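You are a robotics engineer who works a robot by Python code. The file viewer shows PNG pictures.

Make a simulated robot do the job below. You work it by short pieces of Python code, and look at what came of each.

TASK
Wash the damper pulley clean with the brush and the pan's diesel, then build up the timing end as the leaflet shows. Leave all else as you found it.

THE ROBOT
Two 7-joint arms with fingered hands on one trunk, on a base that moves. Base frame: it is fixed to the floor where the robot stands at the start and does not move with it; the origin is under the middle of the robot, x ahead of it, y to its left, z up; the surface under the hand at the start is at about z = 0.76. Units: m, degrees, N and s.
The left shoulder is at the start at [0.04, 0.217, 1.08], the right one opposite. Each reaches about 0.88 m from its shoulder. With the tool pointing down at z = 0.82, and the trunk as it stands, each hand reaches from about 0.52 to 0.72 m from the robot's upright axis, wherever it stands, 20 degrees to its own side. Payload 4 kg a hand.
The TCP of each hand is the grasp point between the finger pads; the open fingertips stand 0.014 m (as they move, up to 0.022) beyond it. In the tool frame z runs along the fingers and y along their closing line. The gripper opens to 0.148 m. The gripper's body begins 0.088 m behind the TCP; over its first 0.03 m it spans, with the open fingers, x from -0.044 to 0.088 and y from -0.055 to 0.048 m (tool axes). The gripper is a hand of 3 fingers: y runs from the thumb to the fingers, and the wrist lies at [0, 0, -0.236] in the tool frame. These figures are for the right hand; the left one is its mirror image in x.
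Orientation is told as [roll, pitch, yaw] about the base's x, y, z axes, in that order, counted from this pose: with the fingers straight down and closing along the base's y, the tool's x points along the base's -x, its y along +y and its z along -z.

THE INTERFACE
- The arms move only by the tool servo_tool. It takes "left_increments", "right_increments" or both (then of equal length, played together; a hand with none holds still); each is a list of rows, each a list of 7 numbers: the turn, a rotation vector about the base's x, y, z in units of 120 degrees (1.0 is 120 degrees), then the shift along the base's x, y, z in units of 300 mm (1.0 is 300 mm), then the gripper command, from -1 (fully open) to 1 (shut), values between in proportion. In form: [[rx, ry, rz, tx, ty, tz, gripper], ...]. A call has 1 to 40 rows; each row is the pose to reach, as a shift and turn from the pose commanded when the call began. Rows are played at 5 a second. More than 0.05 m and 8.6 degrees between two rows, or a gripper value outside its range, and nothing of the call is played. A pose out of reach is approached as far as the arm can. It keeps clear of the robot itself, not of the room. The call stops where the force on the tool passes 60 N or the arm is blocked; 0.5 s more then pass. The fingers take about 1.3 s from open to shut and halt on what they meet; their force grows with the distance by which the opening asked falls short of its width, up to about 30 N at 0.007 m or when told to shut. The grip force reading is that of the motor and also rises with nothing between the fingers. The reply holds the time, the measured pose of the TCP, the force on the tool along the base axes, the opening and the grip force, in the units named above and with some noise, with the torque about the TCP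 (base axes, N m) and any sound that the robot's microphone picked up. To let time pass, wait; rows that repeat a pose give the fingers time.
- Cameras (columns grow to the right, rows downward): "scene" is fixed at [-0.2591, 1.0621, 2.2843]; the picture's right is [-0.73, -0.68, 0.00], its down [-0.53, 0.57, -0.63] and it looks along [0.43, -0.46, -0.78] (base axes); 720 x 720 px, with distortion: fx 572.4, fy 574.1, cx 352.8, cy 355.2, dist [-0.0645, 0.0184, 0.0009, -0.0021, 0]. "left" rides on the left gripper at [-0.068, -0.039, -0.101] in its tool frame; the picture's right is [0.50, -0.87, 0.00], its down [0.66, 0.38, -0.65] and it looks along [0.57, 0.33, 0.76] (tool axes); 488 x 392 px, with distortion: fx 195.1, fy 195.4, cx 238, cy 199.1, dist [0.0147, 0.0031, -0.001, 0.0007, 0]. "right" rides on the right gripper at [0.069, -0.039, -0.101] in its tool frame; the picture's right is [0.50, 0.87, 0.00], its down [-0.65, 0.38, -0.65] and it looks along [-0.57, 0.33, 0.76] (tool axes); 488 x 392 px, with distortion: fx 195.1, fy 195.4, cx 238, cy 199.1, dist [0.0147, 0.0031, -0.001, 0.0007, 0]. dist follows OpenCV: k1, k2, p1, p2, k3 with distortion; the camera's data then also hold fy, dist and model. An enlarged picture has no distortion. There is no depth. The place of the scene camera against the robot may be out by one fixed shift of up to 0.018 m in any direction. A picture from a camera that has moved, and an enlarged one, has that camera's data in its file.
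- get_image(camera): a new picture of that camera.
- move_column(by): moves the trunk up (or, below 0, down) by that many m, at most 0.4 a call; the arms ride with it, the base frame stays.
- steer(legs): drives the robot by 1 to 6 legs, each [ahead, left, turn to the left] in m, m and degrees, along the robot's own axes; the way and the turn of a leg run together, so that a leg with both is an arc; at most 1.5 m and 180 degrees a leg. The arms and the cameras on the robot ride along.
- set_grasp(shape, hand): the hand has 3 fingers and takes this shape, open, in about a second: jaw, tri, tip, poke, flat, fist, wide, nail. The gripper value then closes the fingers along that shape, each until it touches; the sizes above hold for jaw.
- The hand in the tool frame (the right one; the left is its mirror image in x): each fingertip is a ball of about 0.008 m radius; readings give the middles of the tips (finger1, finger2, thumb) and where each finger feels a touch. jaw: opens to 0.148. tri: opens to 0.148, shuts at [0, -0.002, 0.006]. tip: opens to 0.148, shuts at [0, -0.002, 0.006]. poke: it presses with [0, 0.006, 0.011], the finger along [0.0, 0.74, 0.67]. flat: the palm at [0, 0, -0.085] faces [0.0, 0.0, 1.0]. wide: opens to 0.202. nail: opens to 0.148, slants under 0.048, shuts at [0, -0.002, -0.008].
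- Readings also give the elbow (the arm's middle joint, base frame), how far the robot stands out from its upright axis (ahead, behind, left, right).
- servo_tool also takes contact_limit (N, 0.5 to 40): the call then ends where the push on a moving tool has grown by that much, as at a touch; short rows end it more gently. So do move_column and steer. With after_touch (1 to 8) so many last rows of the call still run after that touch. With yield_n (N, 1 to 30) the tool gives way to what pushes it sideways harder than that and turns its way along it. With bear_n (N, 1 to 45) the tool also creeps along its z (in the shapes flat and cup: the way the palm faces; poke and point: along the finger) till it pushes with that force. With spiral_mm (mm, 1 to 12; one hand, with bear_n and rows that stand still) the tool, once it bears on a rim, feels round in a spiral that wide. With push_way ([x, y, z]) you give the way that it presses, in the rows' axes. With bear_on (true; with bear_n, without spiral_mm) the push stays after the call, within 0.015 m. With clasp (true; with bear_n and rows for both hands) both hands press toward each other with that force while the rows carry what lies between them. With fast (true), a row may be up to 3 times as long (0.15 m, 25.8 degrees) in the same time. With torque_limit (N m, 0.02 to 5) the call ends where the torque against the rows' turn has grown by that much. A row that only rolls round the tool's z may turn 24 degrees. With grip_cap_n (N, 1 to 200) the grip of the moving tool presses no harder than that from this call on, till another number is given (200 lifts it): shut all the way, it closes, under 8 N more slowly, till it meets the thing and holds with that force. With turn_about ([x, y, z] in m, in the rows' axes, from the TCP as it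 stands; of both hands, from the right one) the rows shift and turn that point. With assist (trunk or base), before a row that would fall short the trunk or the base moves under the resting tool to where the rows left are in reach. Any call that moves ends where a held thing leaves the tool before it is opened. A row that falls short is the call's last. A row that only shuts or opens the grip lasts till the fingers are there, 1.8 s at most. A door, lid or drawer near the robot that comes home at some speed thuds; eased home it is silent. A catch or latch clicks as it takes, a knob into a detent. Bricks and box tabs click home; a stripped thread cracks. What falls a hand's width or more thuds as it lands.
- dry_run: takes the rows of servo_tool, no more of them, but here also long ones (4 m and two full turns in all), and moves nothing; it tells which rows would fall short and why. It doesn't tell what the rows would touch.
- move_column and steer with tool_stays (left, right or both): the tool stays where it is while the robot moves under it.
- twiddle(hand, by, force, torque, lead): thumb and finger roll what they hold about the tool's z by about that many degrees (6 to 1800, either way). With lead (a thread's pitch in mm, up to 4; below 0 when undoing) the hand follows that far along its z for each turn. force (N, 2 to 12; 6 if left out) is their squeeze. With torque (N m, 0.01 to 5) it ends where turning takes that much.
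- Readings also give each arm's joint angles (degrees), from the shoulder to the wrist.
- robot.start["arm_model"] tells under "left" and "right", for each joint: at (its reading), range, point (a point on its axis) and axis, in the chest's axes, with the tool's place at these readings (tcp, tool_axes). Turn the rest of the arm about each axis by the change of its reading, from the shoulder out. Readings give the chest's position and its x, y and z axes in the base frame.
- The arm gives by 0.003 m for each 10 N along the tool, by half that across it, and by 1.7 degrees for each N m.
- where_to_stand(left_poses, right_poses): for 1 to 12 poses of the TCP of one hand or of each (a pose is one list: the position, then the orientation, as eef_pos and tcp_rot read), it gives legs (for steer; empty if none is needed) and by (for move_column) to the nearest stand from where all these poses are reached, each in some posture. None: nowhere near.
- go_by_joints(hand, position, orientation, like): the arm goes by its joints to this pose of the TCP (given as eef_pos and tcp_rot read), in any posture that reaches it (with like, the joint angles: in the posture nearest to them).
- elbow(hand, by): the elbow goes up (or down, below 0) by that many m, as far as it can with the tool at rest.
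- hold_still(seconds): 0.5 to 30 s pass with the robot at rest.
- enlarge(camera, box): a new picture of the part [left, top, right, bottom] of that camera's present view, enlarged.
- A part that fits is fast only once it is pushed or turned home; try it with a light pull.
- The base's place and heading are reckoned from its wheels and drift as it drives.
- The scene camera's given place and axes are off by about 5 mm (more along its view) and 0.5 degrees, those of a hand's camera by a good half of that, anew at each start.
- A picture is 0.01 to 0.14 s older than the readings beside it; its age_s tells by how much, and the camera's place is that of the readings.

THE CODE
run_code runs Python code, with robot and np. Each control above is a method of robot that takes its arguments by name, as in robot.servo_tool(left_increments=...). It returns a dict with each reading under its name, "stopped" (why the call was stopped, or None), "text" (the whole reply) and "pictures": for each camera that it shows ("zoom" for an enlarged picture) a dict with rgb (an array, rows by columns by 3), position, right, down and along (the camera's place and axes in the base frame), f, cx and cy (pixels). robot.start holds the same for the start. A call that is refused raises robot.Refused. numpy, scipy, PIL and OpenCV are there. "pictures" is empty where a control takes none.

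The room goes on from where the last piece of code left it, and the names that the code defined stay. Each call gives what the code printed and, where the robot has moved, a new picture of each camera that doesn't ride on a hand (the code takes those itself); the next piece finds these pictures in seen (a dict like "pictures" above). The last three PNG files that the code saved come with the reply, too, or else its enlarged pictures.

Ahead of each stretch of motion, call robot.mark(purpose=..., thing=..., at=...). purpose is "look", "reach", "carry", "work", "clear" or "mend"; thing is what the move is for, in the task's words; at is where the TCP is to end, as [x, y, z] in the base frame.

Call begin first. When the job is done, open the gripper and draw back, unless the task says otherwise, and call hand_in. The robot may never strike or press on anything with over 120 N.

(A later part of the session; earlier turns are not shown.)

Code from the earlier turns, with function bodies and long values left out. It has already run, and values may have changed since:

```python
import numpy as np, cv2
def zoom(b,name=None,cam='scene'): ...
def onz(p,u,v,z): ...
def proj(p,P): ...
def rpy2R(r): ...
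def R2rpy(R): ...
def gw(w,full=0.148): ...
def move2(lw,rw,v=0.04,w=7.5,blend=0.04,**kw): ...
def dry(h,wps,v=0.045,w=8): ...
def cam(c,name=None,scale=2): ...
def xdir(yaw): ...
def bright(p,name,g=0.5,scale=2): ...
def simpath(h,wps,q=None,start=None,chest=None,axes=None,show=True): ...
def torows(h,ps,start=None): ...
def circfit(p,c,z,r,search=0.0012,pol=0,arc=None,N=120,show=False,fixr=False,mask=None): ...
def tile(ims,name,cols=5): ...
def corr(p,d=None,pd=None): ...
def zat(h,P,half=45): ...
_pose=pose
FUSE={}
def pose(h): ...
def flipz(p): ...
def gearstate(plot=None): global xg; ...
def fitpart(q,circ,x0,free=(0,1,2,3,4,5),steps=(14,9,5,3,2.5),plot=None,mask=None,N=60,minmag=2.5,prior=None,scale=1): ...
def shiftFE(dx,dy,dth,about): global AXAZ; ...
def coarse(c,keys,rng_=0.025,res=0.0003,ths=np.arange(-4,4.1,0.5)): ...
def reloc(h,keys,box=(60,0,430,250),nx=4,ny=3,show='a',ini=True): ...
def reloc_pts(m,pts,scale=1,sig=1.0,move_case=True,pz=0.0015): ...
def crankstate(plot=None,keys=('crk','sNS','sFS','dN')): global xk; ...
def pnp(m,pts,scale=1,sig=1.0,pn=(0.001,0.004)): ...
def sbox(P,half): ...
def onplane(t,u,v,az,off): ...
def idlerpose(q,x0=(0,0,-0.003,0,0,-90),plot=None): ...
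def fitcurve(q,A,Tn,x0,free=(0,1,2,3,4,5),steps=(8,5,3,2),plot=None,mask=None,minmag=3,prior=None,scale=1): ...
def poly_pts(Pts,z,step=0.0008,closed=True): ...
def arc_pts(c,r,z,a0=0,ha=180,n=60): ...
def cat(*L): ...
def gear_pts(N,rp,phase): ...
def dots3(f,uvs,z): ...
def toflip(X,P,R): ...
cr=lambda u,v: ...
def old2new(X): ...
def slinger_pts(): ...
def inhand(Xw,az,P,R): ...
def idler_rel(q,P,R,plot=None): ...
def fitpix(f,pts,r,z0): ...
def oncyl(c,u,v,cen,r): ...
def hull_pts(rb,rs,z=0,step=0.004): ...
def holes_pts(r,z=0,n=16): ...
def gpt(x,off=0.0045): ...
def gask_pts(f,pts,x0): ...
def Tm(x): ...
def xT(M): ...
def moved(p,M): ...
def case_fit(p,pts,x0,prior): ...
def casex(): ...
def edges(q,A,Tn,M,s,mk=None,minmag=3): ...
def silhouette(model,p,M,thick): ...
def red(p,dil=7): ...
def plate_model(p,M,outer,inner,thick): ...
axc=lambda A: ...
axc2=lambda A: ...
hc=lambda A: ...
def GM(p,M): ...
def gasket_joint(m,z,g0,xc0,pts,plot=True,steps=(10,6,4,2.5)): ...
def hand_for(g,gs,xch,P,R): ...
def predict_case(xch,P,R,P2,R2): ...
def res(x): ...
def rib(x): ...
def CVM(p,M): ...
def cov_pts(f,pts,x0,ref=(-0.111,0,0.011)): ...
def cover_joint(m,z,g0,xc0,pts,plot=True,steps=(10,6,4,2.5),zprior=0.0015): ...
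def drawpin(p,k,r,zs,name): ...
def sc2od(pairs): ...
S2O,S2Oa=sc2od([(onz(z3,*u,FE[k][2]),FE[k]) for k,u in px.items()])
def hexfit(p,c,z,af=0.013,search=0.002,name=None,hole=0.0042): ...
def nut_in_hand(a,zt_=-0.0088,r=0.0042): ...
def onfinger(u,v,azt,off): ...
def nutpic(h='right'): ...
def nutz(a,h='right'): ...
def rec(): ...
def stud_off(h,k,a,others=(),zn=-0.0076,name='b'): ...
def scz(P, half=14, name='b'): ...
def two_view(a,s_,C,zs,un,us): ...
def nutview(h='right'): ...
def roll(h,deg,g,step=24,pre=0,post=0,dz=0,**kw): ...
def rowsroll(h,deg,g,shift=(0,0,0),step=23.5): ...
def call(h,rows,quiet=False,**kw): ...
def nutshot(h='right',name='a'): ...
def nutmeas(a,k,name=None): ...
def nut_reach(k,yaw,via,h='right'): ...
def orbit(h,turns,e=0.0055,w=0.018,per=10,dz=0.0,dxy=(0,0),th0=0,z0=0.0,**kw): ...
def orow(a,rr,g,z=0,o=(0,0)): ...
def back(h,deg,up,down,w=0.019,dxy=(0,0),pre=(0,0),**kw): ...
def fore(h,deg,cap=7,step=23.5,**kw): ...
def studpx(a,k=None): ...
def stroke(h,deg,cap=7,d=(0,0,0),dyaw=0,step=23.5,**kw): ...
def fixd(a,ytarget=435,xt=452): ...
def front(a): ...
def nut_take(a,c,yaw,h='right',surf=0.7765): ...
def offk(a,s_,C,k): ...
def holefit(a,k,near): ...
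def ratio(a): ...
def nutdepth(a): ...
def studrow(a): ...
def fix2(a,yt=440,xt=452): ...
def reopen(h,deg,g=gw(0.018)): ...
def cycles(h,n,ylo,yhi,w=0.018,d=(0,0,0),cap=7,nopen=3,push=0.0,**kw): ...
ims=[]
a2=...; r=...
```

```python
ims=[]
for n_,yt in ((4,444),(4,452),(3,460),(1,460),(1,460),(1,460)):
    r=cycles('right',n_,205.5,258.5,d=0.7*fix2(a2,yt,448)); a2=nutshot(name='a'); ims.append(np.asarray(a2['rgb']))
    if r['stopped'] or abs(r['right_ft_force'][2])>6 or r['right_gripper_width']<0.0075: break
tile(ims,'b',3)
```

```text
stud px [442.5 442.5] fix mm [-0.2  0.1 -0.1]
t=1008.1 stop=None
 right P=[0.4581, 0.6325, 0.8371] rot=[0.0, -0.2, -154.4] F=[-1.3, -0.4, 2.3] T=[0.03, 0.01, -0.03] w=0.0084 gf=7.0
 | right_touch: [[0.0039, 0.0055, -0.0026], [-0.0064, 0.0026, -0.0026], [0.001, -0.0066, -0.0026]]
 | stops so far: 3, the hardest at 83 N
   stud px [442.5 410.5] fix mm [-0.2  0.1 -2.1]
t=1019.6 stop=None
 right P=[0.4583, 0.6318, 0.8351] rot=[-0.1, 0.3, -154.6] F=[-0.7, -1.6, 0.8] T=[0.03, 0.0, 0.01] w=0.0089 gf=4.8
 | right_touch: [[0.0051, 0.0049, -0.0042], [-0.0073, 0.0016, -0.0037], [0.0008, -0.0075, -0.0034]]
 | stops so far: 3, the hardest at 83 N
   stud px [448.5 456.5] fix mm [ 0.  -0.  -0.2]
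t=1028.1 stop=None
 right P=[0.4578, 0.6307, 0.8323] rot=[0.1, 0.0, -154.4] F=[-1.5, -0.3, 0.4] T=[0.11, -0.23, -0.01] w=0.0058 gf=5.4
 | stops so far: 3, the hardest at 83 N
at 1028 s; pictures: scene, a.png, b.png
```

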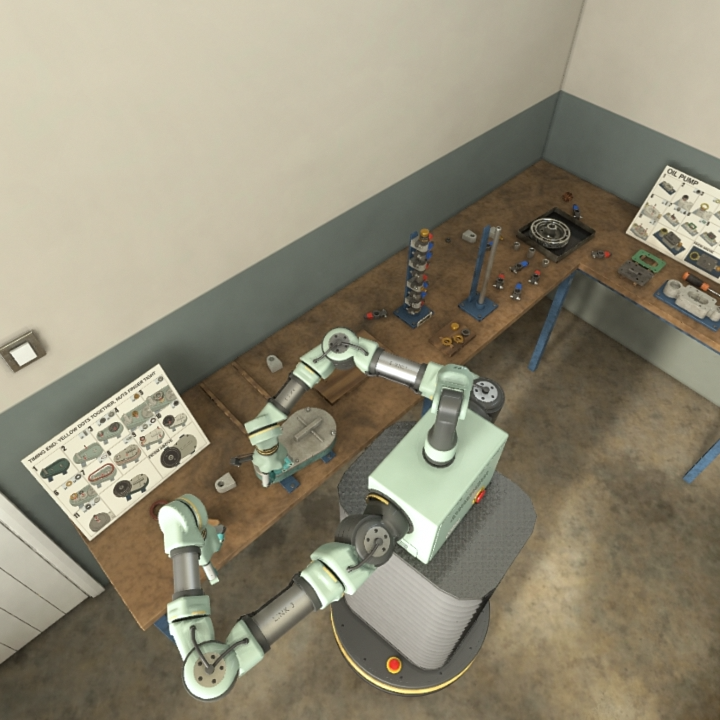

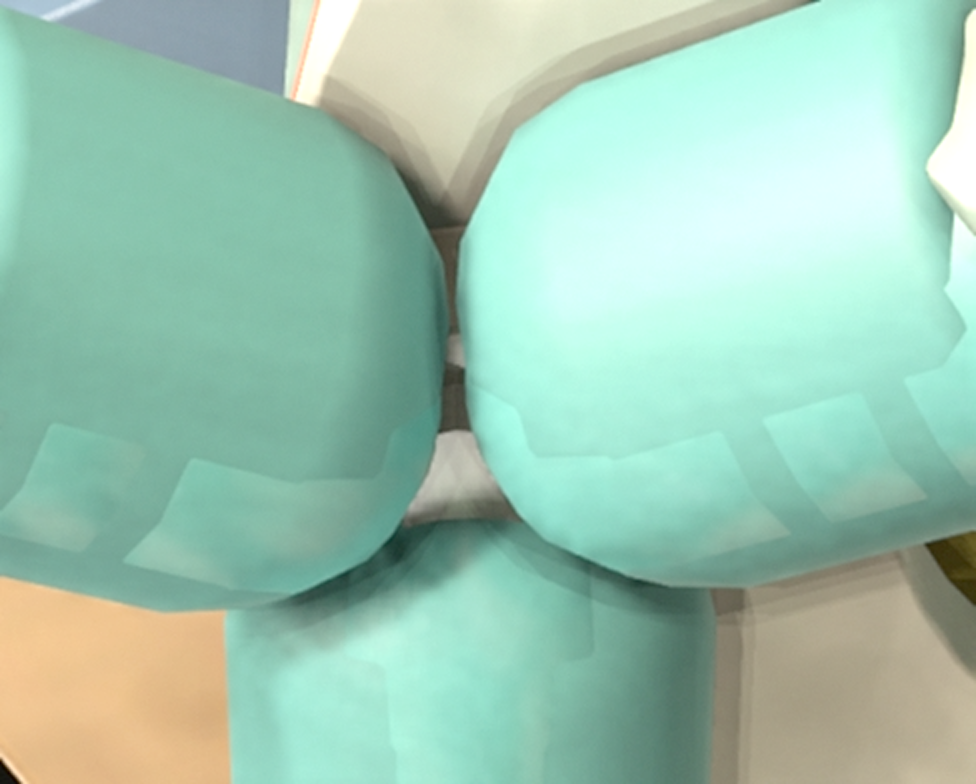

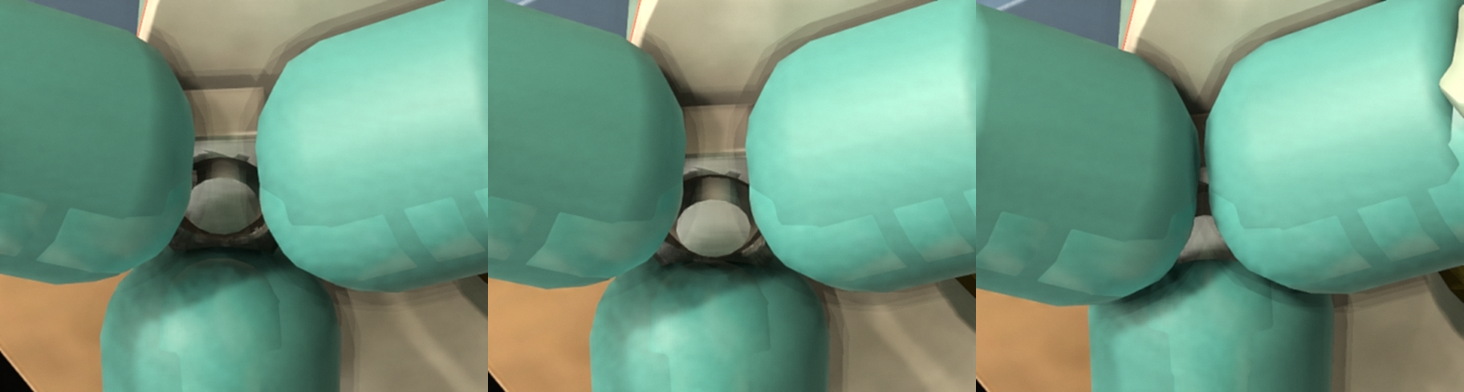

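```python
r=reopen('right',52.5); a2=nutshot(name='a'); fix2(a2,460)
```

```text
t=1030.7 stop=None
 right P=[0.459, 0.6313, 0.8338] rot=[0.4, -0.1, -101.9] F=[0.5, 0.9, 0.1] T=[0.04, 0.0, 0.02] w=0.0186 gf=0.1
 | stops so far: 3, the hardest at 83 N
   stud px [446.5 450.5] fix mm [-0.2 -0.1 -0.5]
at 1031 s; pictures: scene, a.png
```

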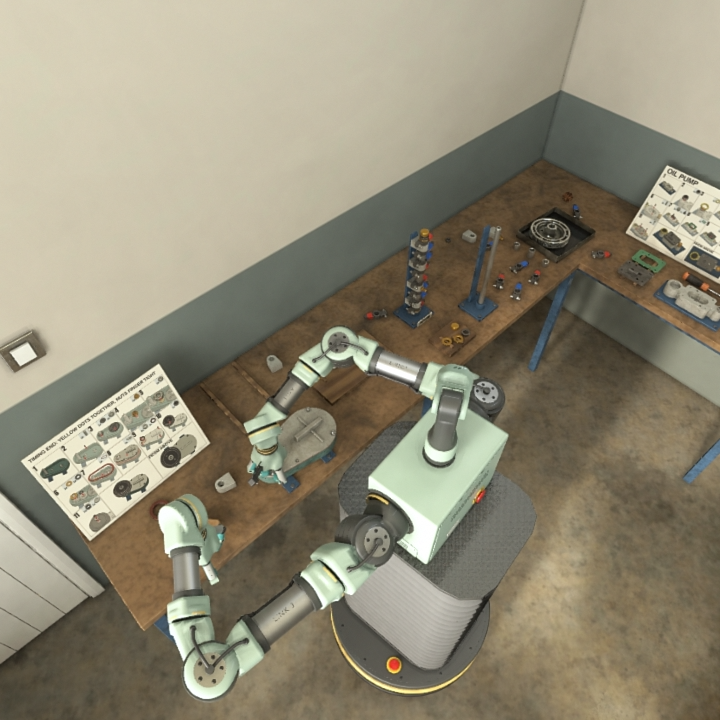

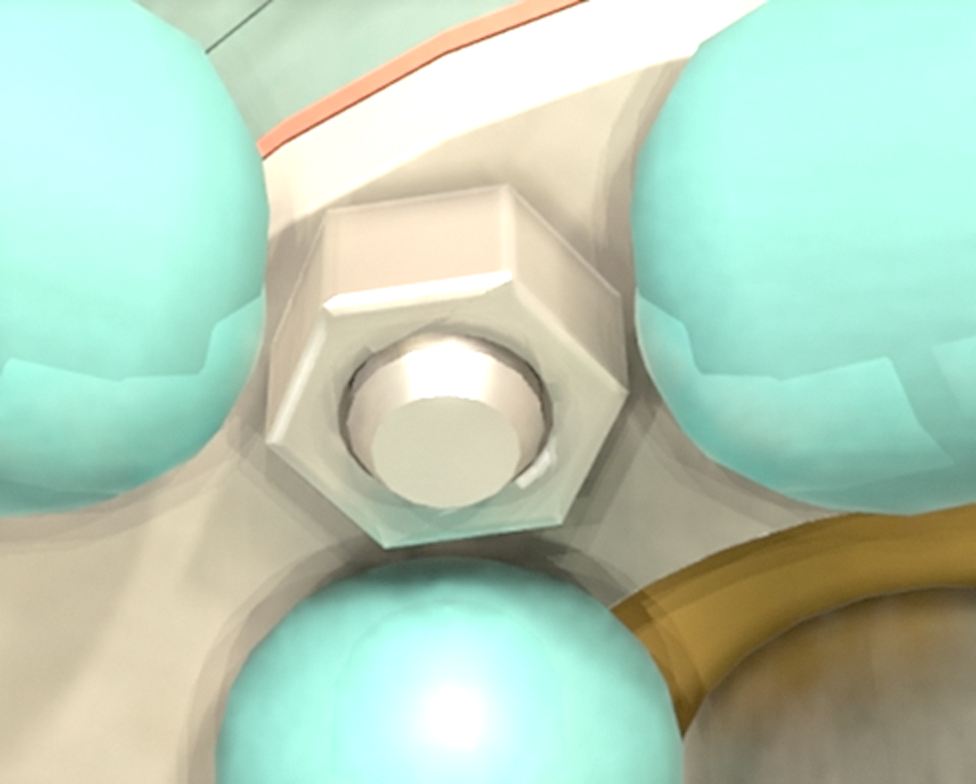

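```python
def flats(a):
    c=corr(a); u,q=studpx(a); P,R=a['tcp']; s_=onz(c,(u[0]-0.5)/2,(u[1]-0.5)/2,P[2]+0.0095)
    im=cv2.GaussianBlur(np.asarray(a['rgb']).astype(np.float32),(0,0),0.7); t=np.linspace(-0.42,0.42,13)*0.0075; camaz=R2rpy(R)[2]-150
    def sm(X): uv=proj(c,X).astype(np.float32); return cv2.remap(im,uv[None,:,0],uv[None,:,1],cv2.INTER_LINEAR)[0]
    best=None
    for az in np.arange(0,60,0.5):
      for dz in (0.0018,0.0021,0.0024):
        B=[];N=[]
        for k in range(6):
            an=az+60*k; n=xdir(an); tt=xdir(an+90); fr=np.cos(np.radians(an-camaz))
            zz=-dz-0.007 if fr>0.3 else -dz
            B.append(s_+n*0.0065+tt*t[:,None]+[0,0,zz]); N.append(np.tile(n,(len(t),1)))
        B=np.vstack(B);N=np.vstack(N); s=np.sqrt(np.linalg.norm(sm(B-N*0.0002)-sm(B+N*0.0002),axis=1)).mean()
        if best is None or s>best[0]: best=(s,az,dz)
    return best[1]
def snug(h,yhi,deg=42,nmax=6):
    global a2
    ims=[np.asarray(a2['rgb'])]; f0=flats(a2); print('flats',f0)
    for i in range(nmax):
        r=stroke(h,deg,cap=7,d=fix2(a2,462),dyaw=(yhi-R2rpy(_pose(h)[1])[2]+180)%360-180,step=11)
        r=reopen(h,deg); a2=nutshot(name='a'); ims.append(np.asarray(a2['rgb'])); f1=flats(a2); mv=(f0-f1+5)%60-5; print('   flats',f1,'moved',mv); f0=f1
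        if mv<3: break
    tile(ims,'b',3)
snug('right',258)
```

```text
flats 58.0
   stud px [446.5 450.5] fix mm [-0.2 -0.1 -0.6]
t=1032.8 stop=None
 right P=[0.4579, 0.6324, 0.8333] rot=[-0.3, 0.2, -144.3] F=[0.0, -0.1, 1.7] T=[0.02, -0.01, 0.04] w=0.0096 gf=4.4
 | right_touch: [[0.0052, 0.0062, -0.0013], [-0.0073, 0.0007, -0.0006], [0.0027, -0.0072, -0.0027]]
 | stops so far: 3, the hardest at 83 N
t=1034.5 stop=None
 right P=[0.4584, 0.6325, 0.8337] rot=[-0.4, 0.0, -101.9] F=[0.5, -0.3, -0.7] T=[0.0, 0.02, -0.01] w=0.0175 gf=0.0
 | stops so far: 3, the hardest at 83 N
   flats 16.0 moved 42.0
   stud px [450.5 454.5] fix mm [-0.1 -0.  -0.4]
t=1036.5 stop=None
 right P=[0.457, 0.6305, 0.8359] rot=[0.2, -0.1, -143.9] F=[-3.3, -3.2, 8.3] T=[0.04, -0.06, 0.03] w=0.0081 gf=6.7
 | right_touch: [[0.0047, 0.0016, -0.0041], [-0.0023, 0.0017, -0.0036], [0.0039, -0.0066, -0.0019]]
 | stops so far: 3, the hardest at 83 N
t=1039.1 stop=None
 right P=[0.4576, 0.6325, 0.8354] rot=[0.1, 0.1, -102.6] F=[-1.2, 0.0, 4.0] T=[-0.04, -0.08, -0.03] w=0.0166 gf=0.1
 | right_touch: [-, [-0.0065, 0.0046, -0.0037], -]
 | stops so far: 3, the hardest at 83 N
   flats 12.5 moved 3.5
   stud px [464.5 462.5] fix mm [0.5 0.2 0. ]
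t=1041.3 stop=None
 right P=[0.4594, 0.6322, 0.8357] rot=[0.2, 0.0, -143.4] F=[0.0, -0.3, 7.6] T=[-0.04, -0.01, 0.03] w=0.0082 gf=6.5
 | right_touch: [[0.0054, 0.0031, -0.0015], [-0.0056, 0.002, -0.003], [0.0017, -0.0074, -0.0015]]
 | stops so far: 3, the hardest at 83 N
t=1044.0 stop=None
 right P=[0.4592, 0.6322, 0.8341] rot=[-0.3, -0.1, -101.7] F=[0.8, -0.2, 0.9] T=[0.01, -0.01, -0.03] w=0.0186 gf=0.0
 | stops so far: 3, the hardest at 83 N
   flats 9.5 moved 3.0
   stud px [438.5 472.5] fix mm [-0.5 -0.2  0.5]
t=1046.0 stop=None
 right P=[0.458, 0.6332, 0.8362] rot=[0.3, -0.1, -143.5] F=[-0.9, 0.4, 6.0] T=[-0.01, -0.05, 0.03] w=0.0073 gf=6.2
 | right_touch: [[0.006, 0.003, -0.002], [-0.0044, 0.0048, -0.0021], -]
 | stops so far: 3, the hardest at 83 N
t=1048.7 stop=None
 right P=[0.4567, 0.6317, 0.8341] rot=[0.4, 0.0, -101.8] F=[0.1, -0.8, 0.3] T=[-0.02, 0.02, 0.0] w=0.0180 gf=0.0
 | stops so far: 3, the hardest at 83 N
   flats 8.0 moved 1.5
at 1049 s; pictures: scene, a.png, b.png
```

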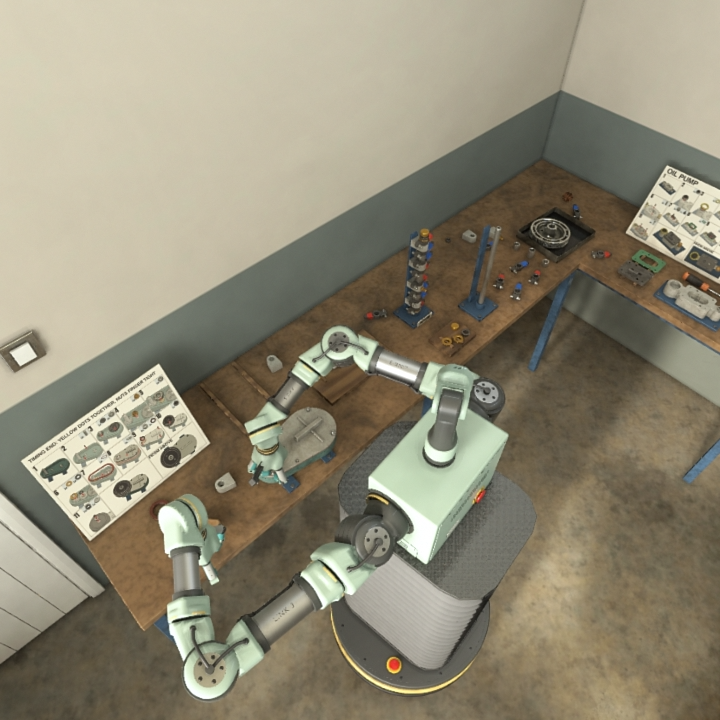

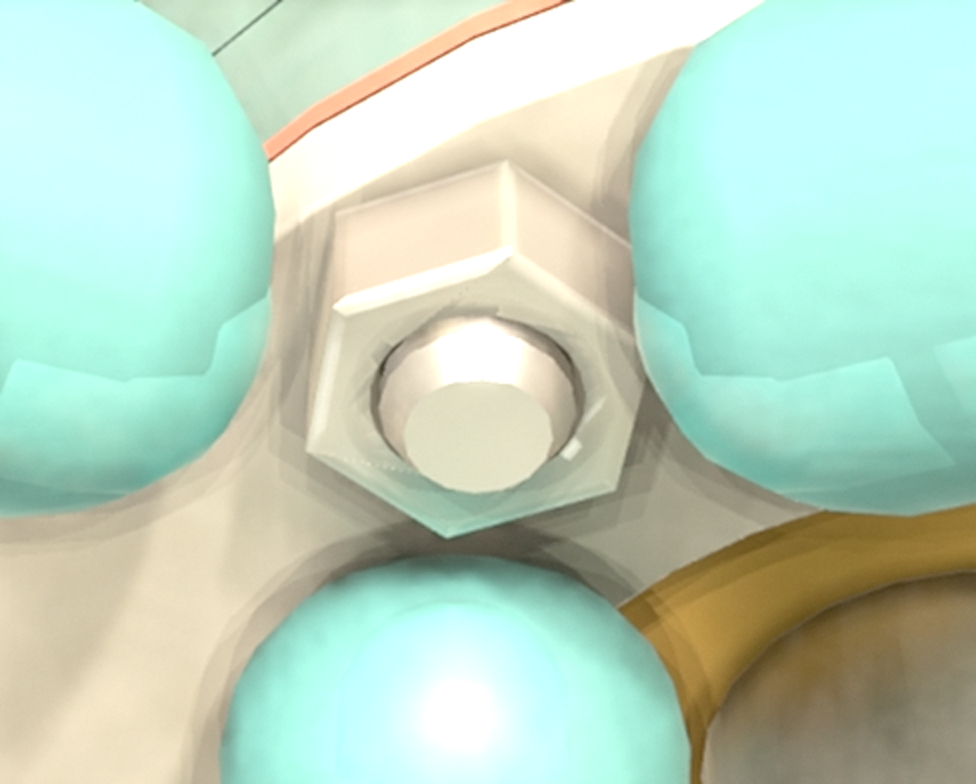

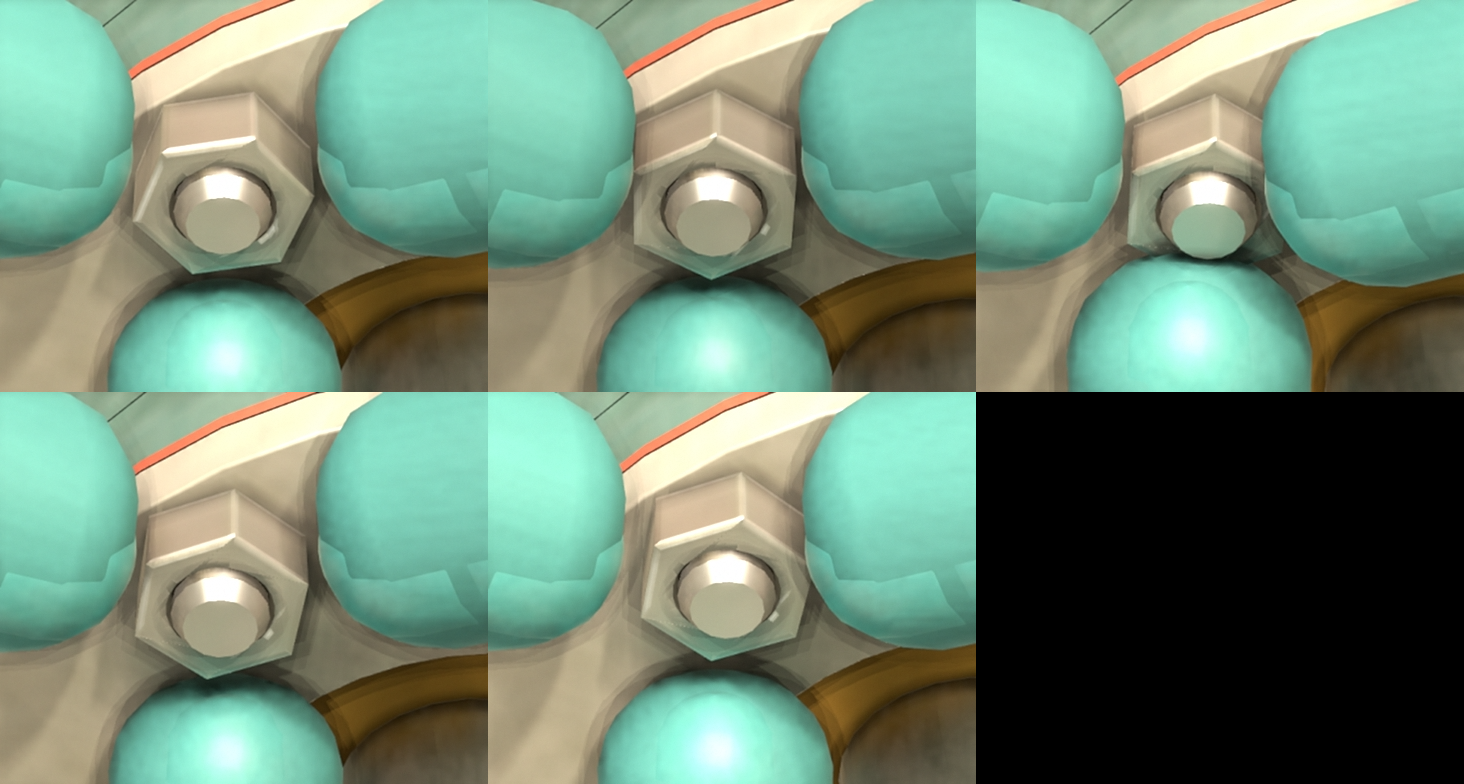

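```python
f0=flats(a2)
r=stroke('right',24,cap=9,d=fix2(a2,466),dyaw=-8,step=8) if False else None
P,R=_pose('right'); d=fix2(a2,466); g=gw(0.018); P2=P+d
ps=[(P2,rpy2R([0,0,251]),g),(P2,rpy2R([0,0,230]),g),(P2,rpy2R([0,0,230]),1.0)]+[(P2,rpy2R([0,0,230-6*k]),1.0) for k in (1,2,3,4)]
r=call('right',torows('right',ps),grip_cap_n=9); a3=nutshot(name='b')
robot.mark(purpose='clear',thing='small nut',at=[0.45,0.63,0.91])
r=call('right',[[0,0,0,0,0,0,g],[0,0,8/120,0,0,0.001/0.3,g]]); a2=nutshot(name='a'); print(f0,flats(a2))
```

```text
stud px [476.5 436.5] fix mm [ 0.9  0.3 -1.5]
t=1051.8 stop=stopped in row 7 (right hand): the held thing left the tool; the commanded pose is now the measured one
 right P=[0.4549, 0.6319, 0.8377] rot=[-0.2, -0.3, -154.0] F=[-3.2, -1.4, 2.7] T=[0.0, 0.0, 0.01] w=0.0031 gf=9.2
 | right_touch: [-, [-0.0026, 0.0023, -0.0053], [0.0007, -0.0034, -0.006]]
 | stops so far: 3, the hardest at 83 N
t=1054.7 stop=None
 right P=[0.4566, 0.6349, 0.8373] rot=[-0.3, -0.2, -145.8] F=[0.4, 0.1, 0.1] T=[0.0, 0.02, 0.0] w=0.0188 gf=0.0
 | stops so far: 3, the hardest at 83 N
8.0 50.0
at 1055 s; pictures: scene, b.png, a.png
```

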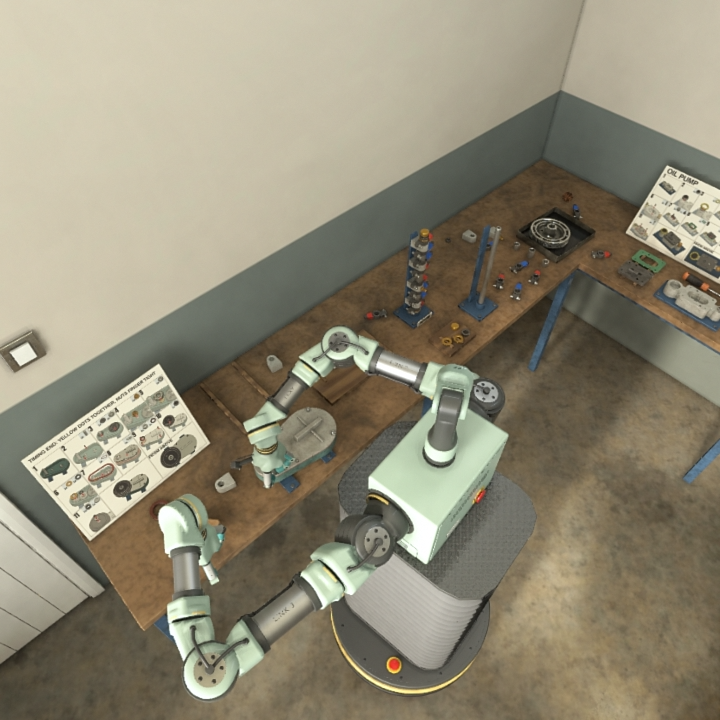

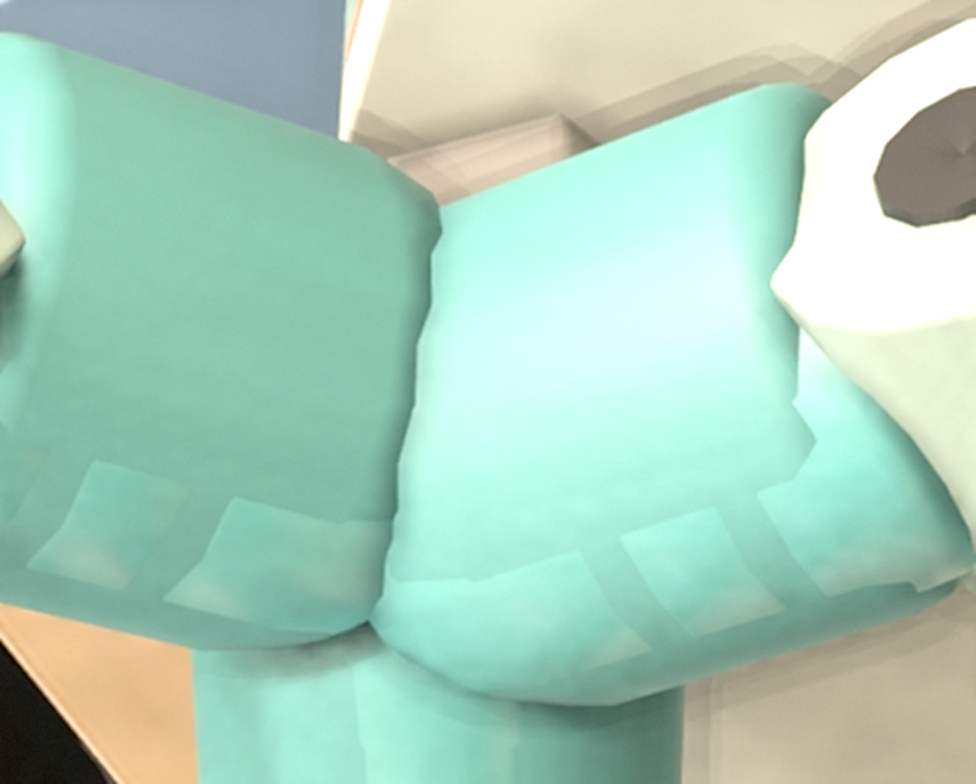

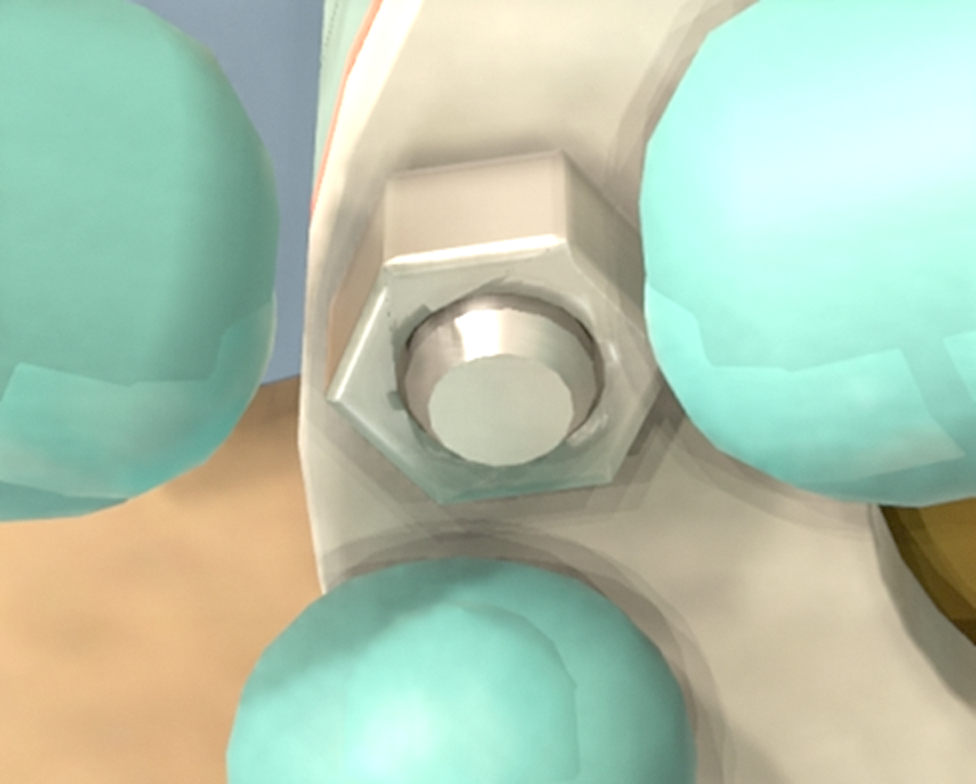

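```python
robot.mark(purpose='mend',thing='small nut',at=[0.458,0.632,0.834])
def lagpx(a):
    """lag of the nut behind the hand, from the slope of its near lower edge (set by eye-checked corners)"""
    c=corr(a); u,q=studpx(a); P,R=a['tcp']; s_=onz(c,(u[0]-0.5)/2,(u[1]-0.5)/2,P[2]+0.0095)
    im=cv2.GaussianBlur(np.asarray(a['rgb']).astype(np.float32),(0,0),0.7); t=np.linspace(-0.42,0.42,13)*0.0075; camaz=R2rpy(R)[2]-150; best=None
    def sm(X): uv=proj(c,X).astype(np.float32); return cv2.remap(im,uv[None,:,0],uv[None,:,1],cv2.INTER_LINEAR)[0]
    for sc_ in (0.97,0.985,1.0,1.015,1.03):
      for az in np.arange(0,60,0.5):
        B=[];N=[]
        for k in range(6):
            an=az+60*k; n=xdir(an); tt=xdir(an+90); fr=np.cos(np.radians(an-camaz))
            for zz in ((-0.0091,-0.0022) if fr>0.3 else (-0.0022,)):
                B.append(s_+sc_*(n*0.0065+tt*t[:,None]+[0,0,zz])); N.append(np.tile(n,(len(t),1)))
        B=np.vstack(B);N=np.vstack(N); s=np.sqrt(np.linalg.norm(sm(B-N*0.0002)-sm(B+N*0.0002),axis=1)).mean()
        if best is None or s>best[0]: best=(s,az)
    return best[1]
print('flats now',lagpx(a2))
d=fixd(a2,464); P,R=_pose('right'); P2=P+d*[1,1,1.1]
r=call('right',torows('right',[((P+P2)/2,rpy2R([0,0,219]),g),(P2,rpy2R([0,0,223]),g),(P2,rpy2R([0,0,223]),g)])); a2=nutshot(name='b'); print(lagpx(a2)); 
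r=stroke('right',17,cap=6,d=fixd(a2,464),step=6)
r=call('right',[[0,0,0,0,0,0,g],[0,0,4/120,0,0,0,g]]); a2=nutshot(name='a'); print(lagpx(a2))
```

```text
flats now 20.5
   stud px [500. 410.] 0.97 fix mm [ 1.7 -0.8 -2.8]
t=1055.7 stop=None
 right P=[0.458, 0.6333, 0.8351] rot=[-0.2, -0.1, -136.9] F=[-0.2, 0.3, -1.3] T=[0.02, 0.05, 0.0] w=0.0188 gf=0.1
 | stops so far: 3, the hardest at 83 N
14.5
   stud px [456. 445.] 0.96 fix mm [ 0.2 -0.  -1. ]
t=1057.5 stop=None
 right P=[0.4582, 0.6336, 0.8374] rot=[0.0, 0.1, -154.2] F=[-0.8, -0.2, 2.8] T=[0.0, 0.01, 0.04] w=0.0054 gf=5.5
 | stops so far: 3, the hardest at 83 N
t=1060.3 stop=None
 right P=[0.4582, 0.6314, 0.8347] rot=[0.0, -0.1, -150.1] F=[-0.5, 0.7, -0.2] T=[0.02, 0.04, 0.0] w=0.0179 gf=0.0
 | stops so far: 3, the hardest at 83 N
12.5
at 1060 s; pictures: scene, b.png, a.png
```

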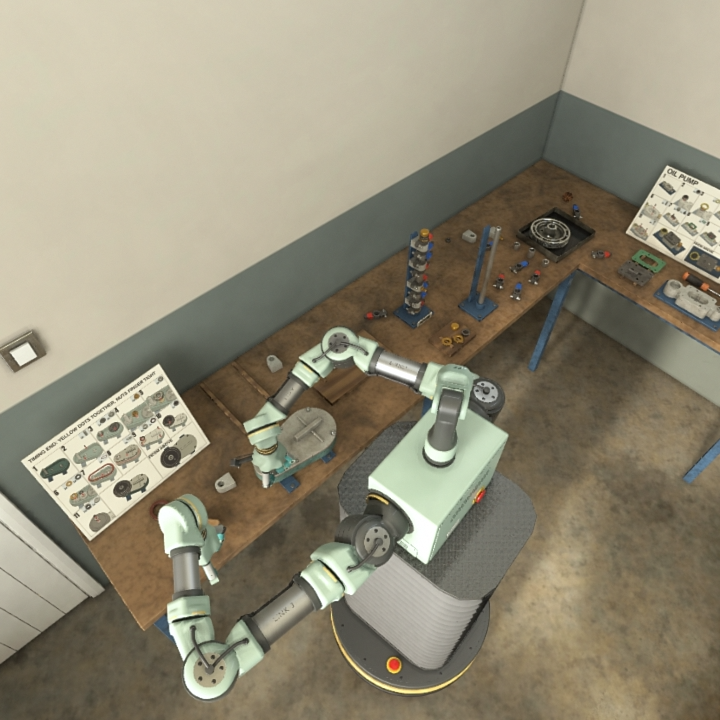

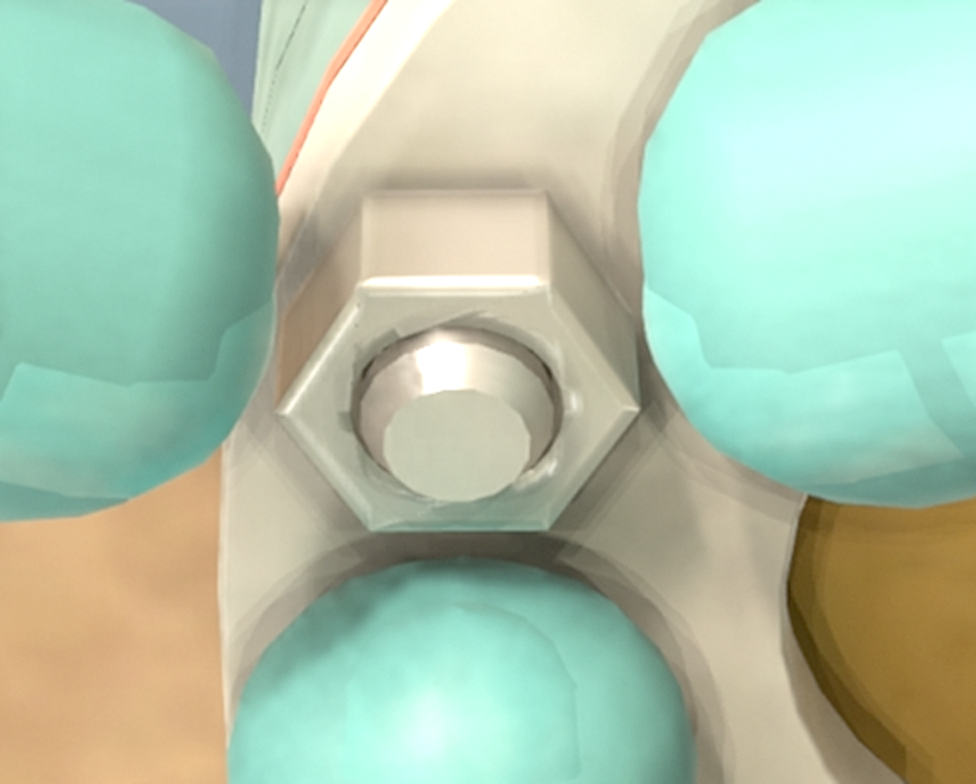

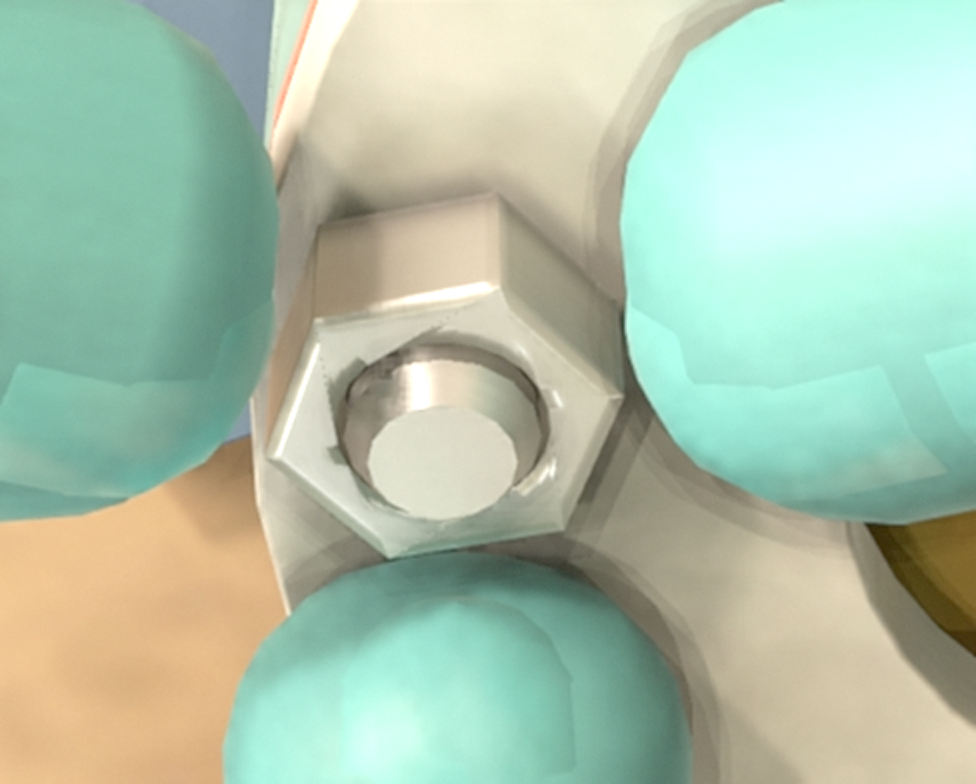

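```python
r=stroke('right',4,cap=9,d=fixd(a2,464),step=2)
r=call('right',[[0,0,0,0,0,0,g],[0,0,4/120,0,0,0,g]]); a2=nutshot(name='a'); print(lagpx(a2))
```

```text
stud px [442. 462.] 0.94 fix mm [-0.3  0.2 -0.1]
t=1061.6 stop=None
 right P=[0.4581, 0.6329, 0.8384] rot=[0.1, 0.4, -153.8] F=[-0.8, -1.1, 9.4] T=[-0.03, -0.01, -0.02] w=0.0055 gf=8.9
 | right_touch: [[0.0036, 0.0021, -0.0034], [-0.0025, 0.0019, -0.0034], [0.0, -0.0036, -0.0028]]
 | stops so far: 3, the hardest at 83 N
t=1064.4 stop=None
 right P=[0.459, 0.6316, 0.8344] rot=[0.1, 0.0, -150.3] F=[0.4, 0.1, 0.3] T=[0.02, 0.0, 0.03] w=0.0172 gf=0.1
 | stops so far: 3, the hardest at 83 N
12.5
at 1064 s; pictures: scene, a.png
```

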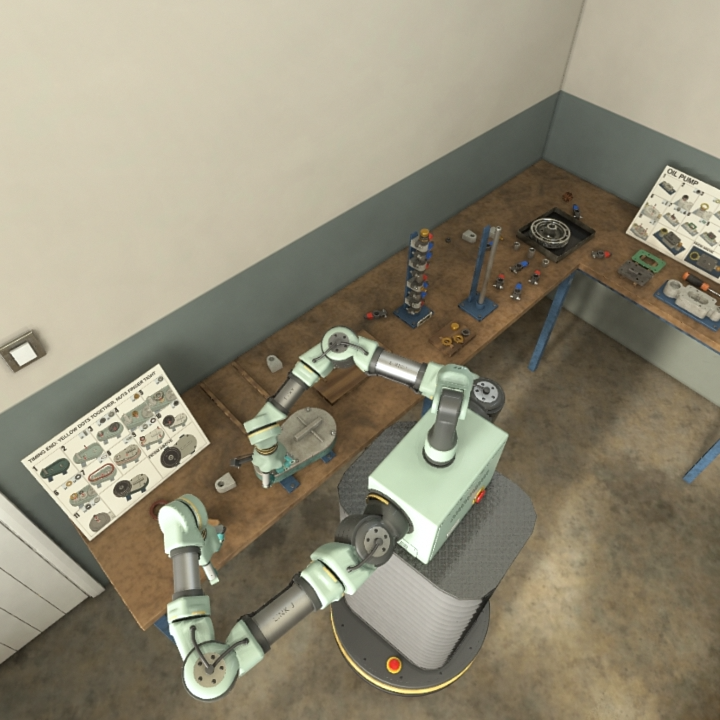

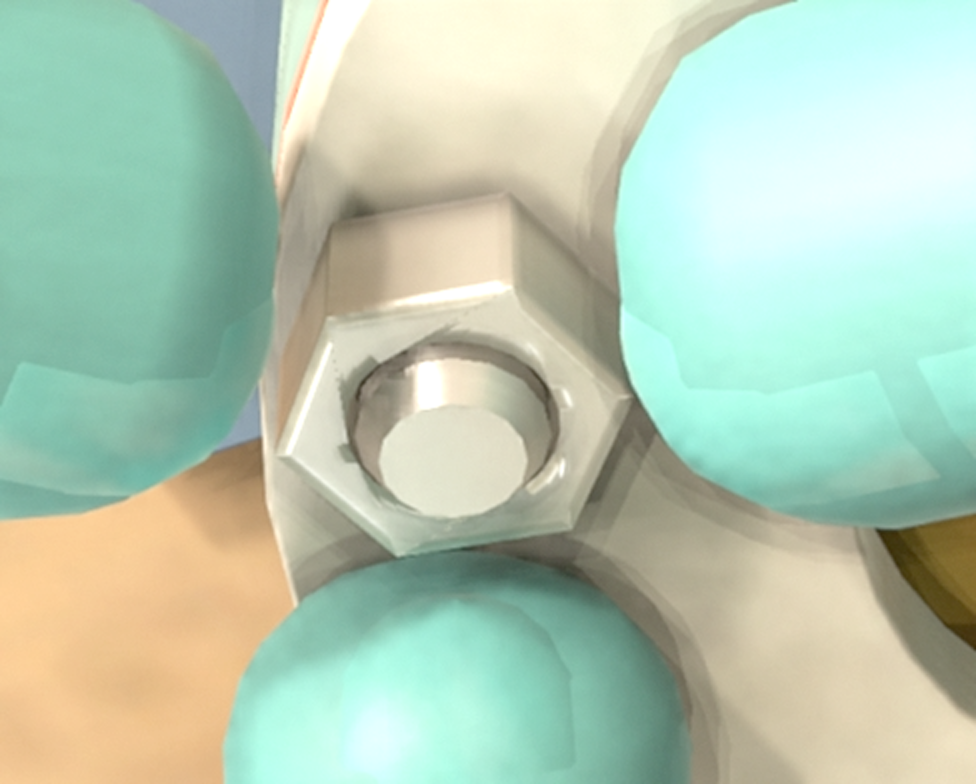

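```python
z4=zoom([125,470,215,560],'a'); print(S2O(np.array([0.60,0.94,0.77])))
zl=zoom([120,405,170,455],'b')
```

```text
[0.66508113 0.89587664 0.77      ]
at 1064 s; pictures: a.png, b.png
```

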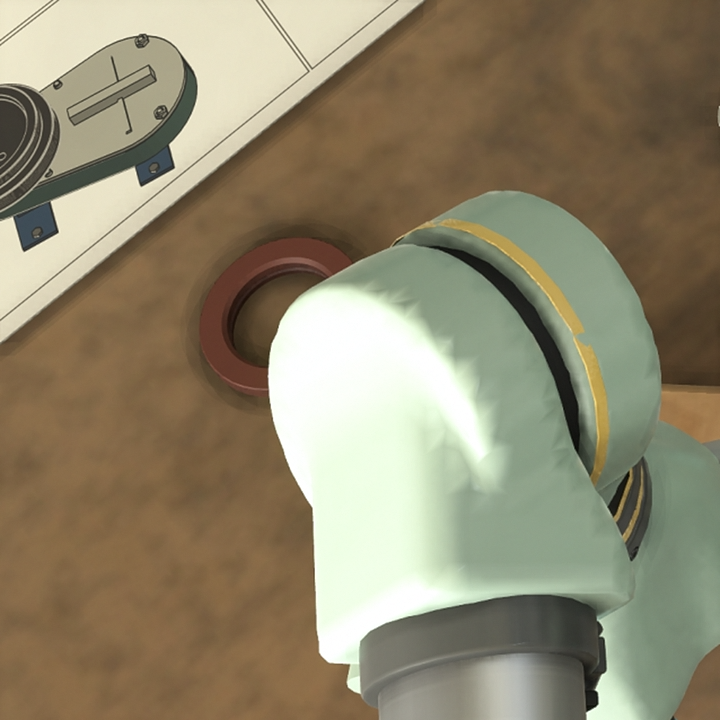

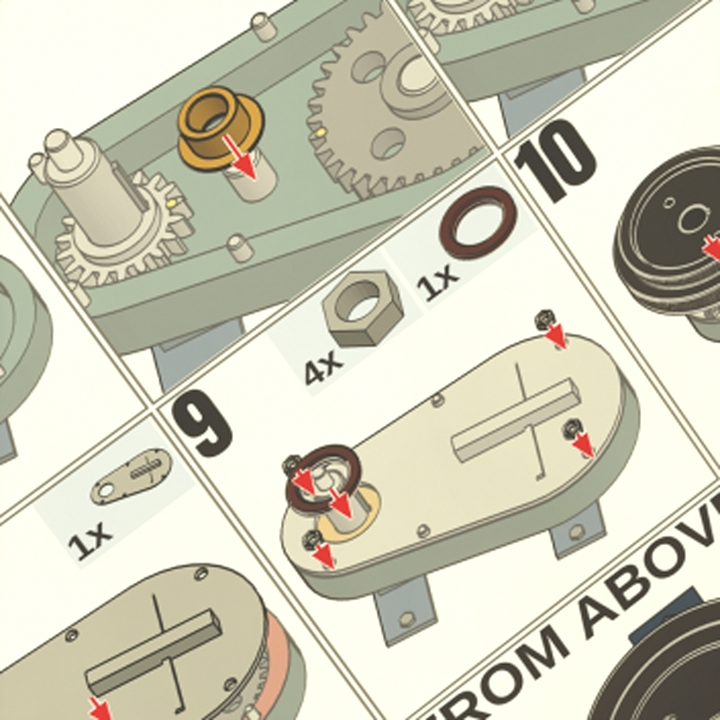

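```python
Ps,rs,qs=circfit(z4,onz(z4,288,316,0.768),0.768,0.0285,0.003,arc=(60,80)); print(Ps,rs,qs); SEAL=S2O(Ps); print(SEAL)
E1,E2=S2O(onz(z4,0,345,0.76)),S2O(onz(z4,428,2,0.76)); print(E1,E2)
P,R=pose('right'); PL,RLf=pose('left')
rw=[(P+[-0.002,0.002,0.03],[0,0,225],g),(P+[-0.008,0.004,0.085],[0,0,228],g),([0.44,0.52,0.94],[0,0,190],g),([0.42,0.25,0.95],[0,0,120],g)]
lw=[([0.50,0.92,0.95],[0,0,-30],gw(0.06)),([SEAL[0]-0.005,SEAL[1],0.87],[0,0,-90],gw(0.075)),([SEAL[0],SEAL[1],0.825],[0,0,-94],gw(0.075))]
dry('left',lw); simpath('left',lw); dry('right',rw)
```

```text
[0.5991219  0.93782656 0.768     ] 0.028376269362664207 0.53
[0.66403997 0.89377643 0.768     ]
[0.73734809 0.96333624 0.76      ] [0.72223796 0.77686729 0.76      ]
dry: left hand would fall short: row 12, 13, 14, 15 (row 12: joint 7 at its end (1 is at the shoulder); short by 0.025 m and 8.0 degrees; another posture of the arm reaches the last pose; with assist the robot looks for a place from which the rows are in reach)
left fingertips at the last pose, as now bent (base frame): [[0.677, 0.864, 0.834], [0.68, 0.916, 0.834], [0.632, 0.894, 0.834]]
left q [  99.   42. -127.   73.  -97.   72. -172.] elbow [0.355 0.945 1.18 ] err 0.0690 clear (0.828, [0.55, 0.78, 0.94], (0.5700000000000001, -0.135))
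dry: every row is in reach
right fingertips at the last pose, as now bent (base frame): [[0.419, 0.235, 0.958], [0.404, 0.259, 0.958], [0.434, 0.259, 0.958]]
at 1064 s; pictures: scene
```

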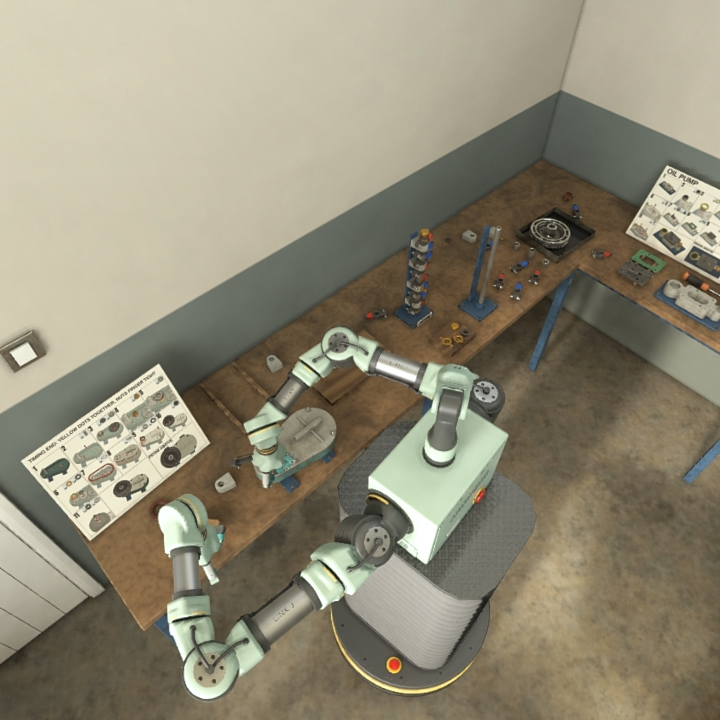

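```python
lw=[([0.50,0.92,0.96],[0,0,75],gw(0.06)),([SEAL[0]-0.012,SEAL[1],0.875],[0,0,140],gw(0.076)),([SEAL[0]-0.002,SEAL[1],0.835],[0,0,146],gw(0.076))]
rr=dry('left',lw); simpath('left',lw)
if 'every row' in rr['text']:
    robot.mark(purpose='reach',thing='seal',at=[0.664,0.894,0.775])
    r=move2(lw,rw,v=0.04,w=8.3,blend=0.025); print(r['left_joint angles'],r['left_fingertips'])
    q=cam('left'); bright(q,'l',0.9); a=zat('left',SEAL,62); bright(a,'a',0.7)
```

```text
dry: every row is in reach
left fingertips at the last pose, as now bent (base frame): [[0.63, 0.893, 0.844], [0.674, 0.865, 0.844], [0.679, 0.917, 0.844]]
left q [  85.   33.  -99.   38. -112.   95.   34.] elbow [0.387 0.893 1.12 ] err 0.0001 clear (0.882, [0.11, 0.75, 1.15], (0.5700000000000001, -0.135))
t=1069.5 stop=None
 left P=[0.6631, 0.8913, 0.8372] rot=[0.2, -0.3, 146.0] F=[0.1, 0.0, -0.1] T=[0.04, -0.02, 0.03] w=0.0758 gf=0.1
 right P=[0.4204, 0.2501, 0.9504] rot=[0.1, 0.5, 120.1] F=[0.3, 0.4, -0.1] T=[0.01, -0.02, 0.0] w=0.0176 gf=0.1
 | stops so far: 3, the hardest at 83 N
[85.2, 34.8, -98.8, 41.4, -112.6, 95.3, 34.8] [[-0.0404, 0.0228, 0.0052], [0.0392, 0.0233, 0.0059], [-0.0005, -0.0461, 0.006]]
at 1069 s; pictures: scene, l.png, a.png
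```

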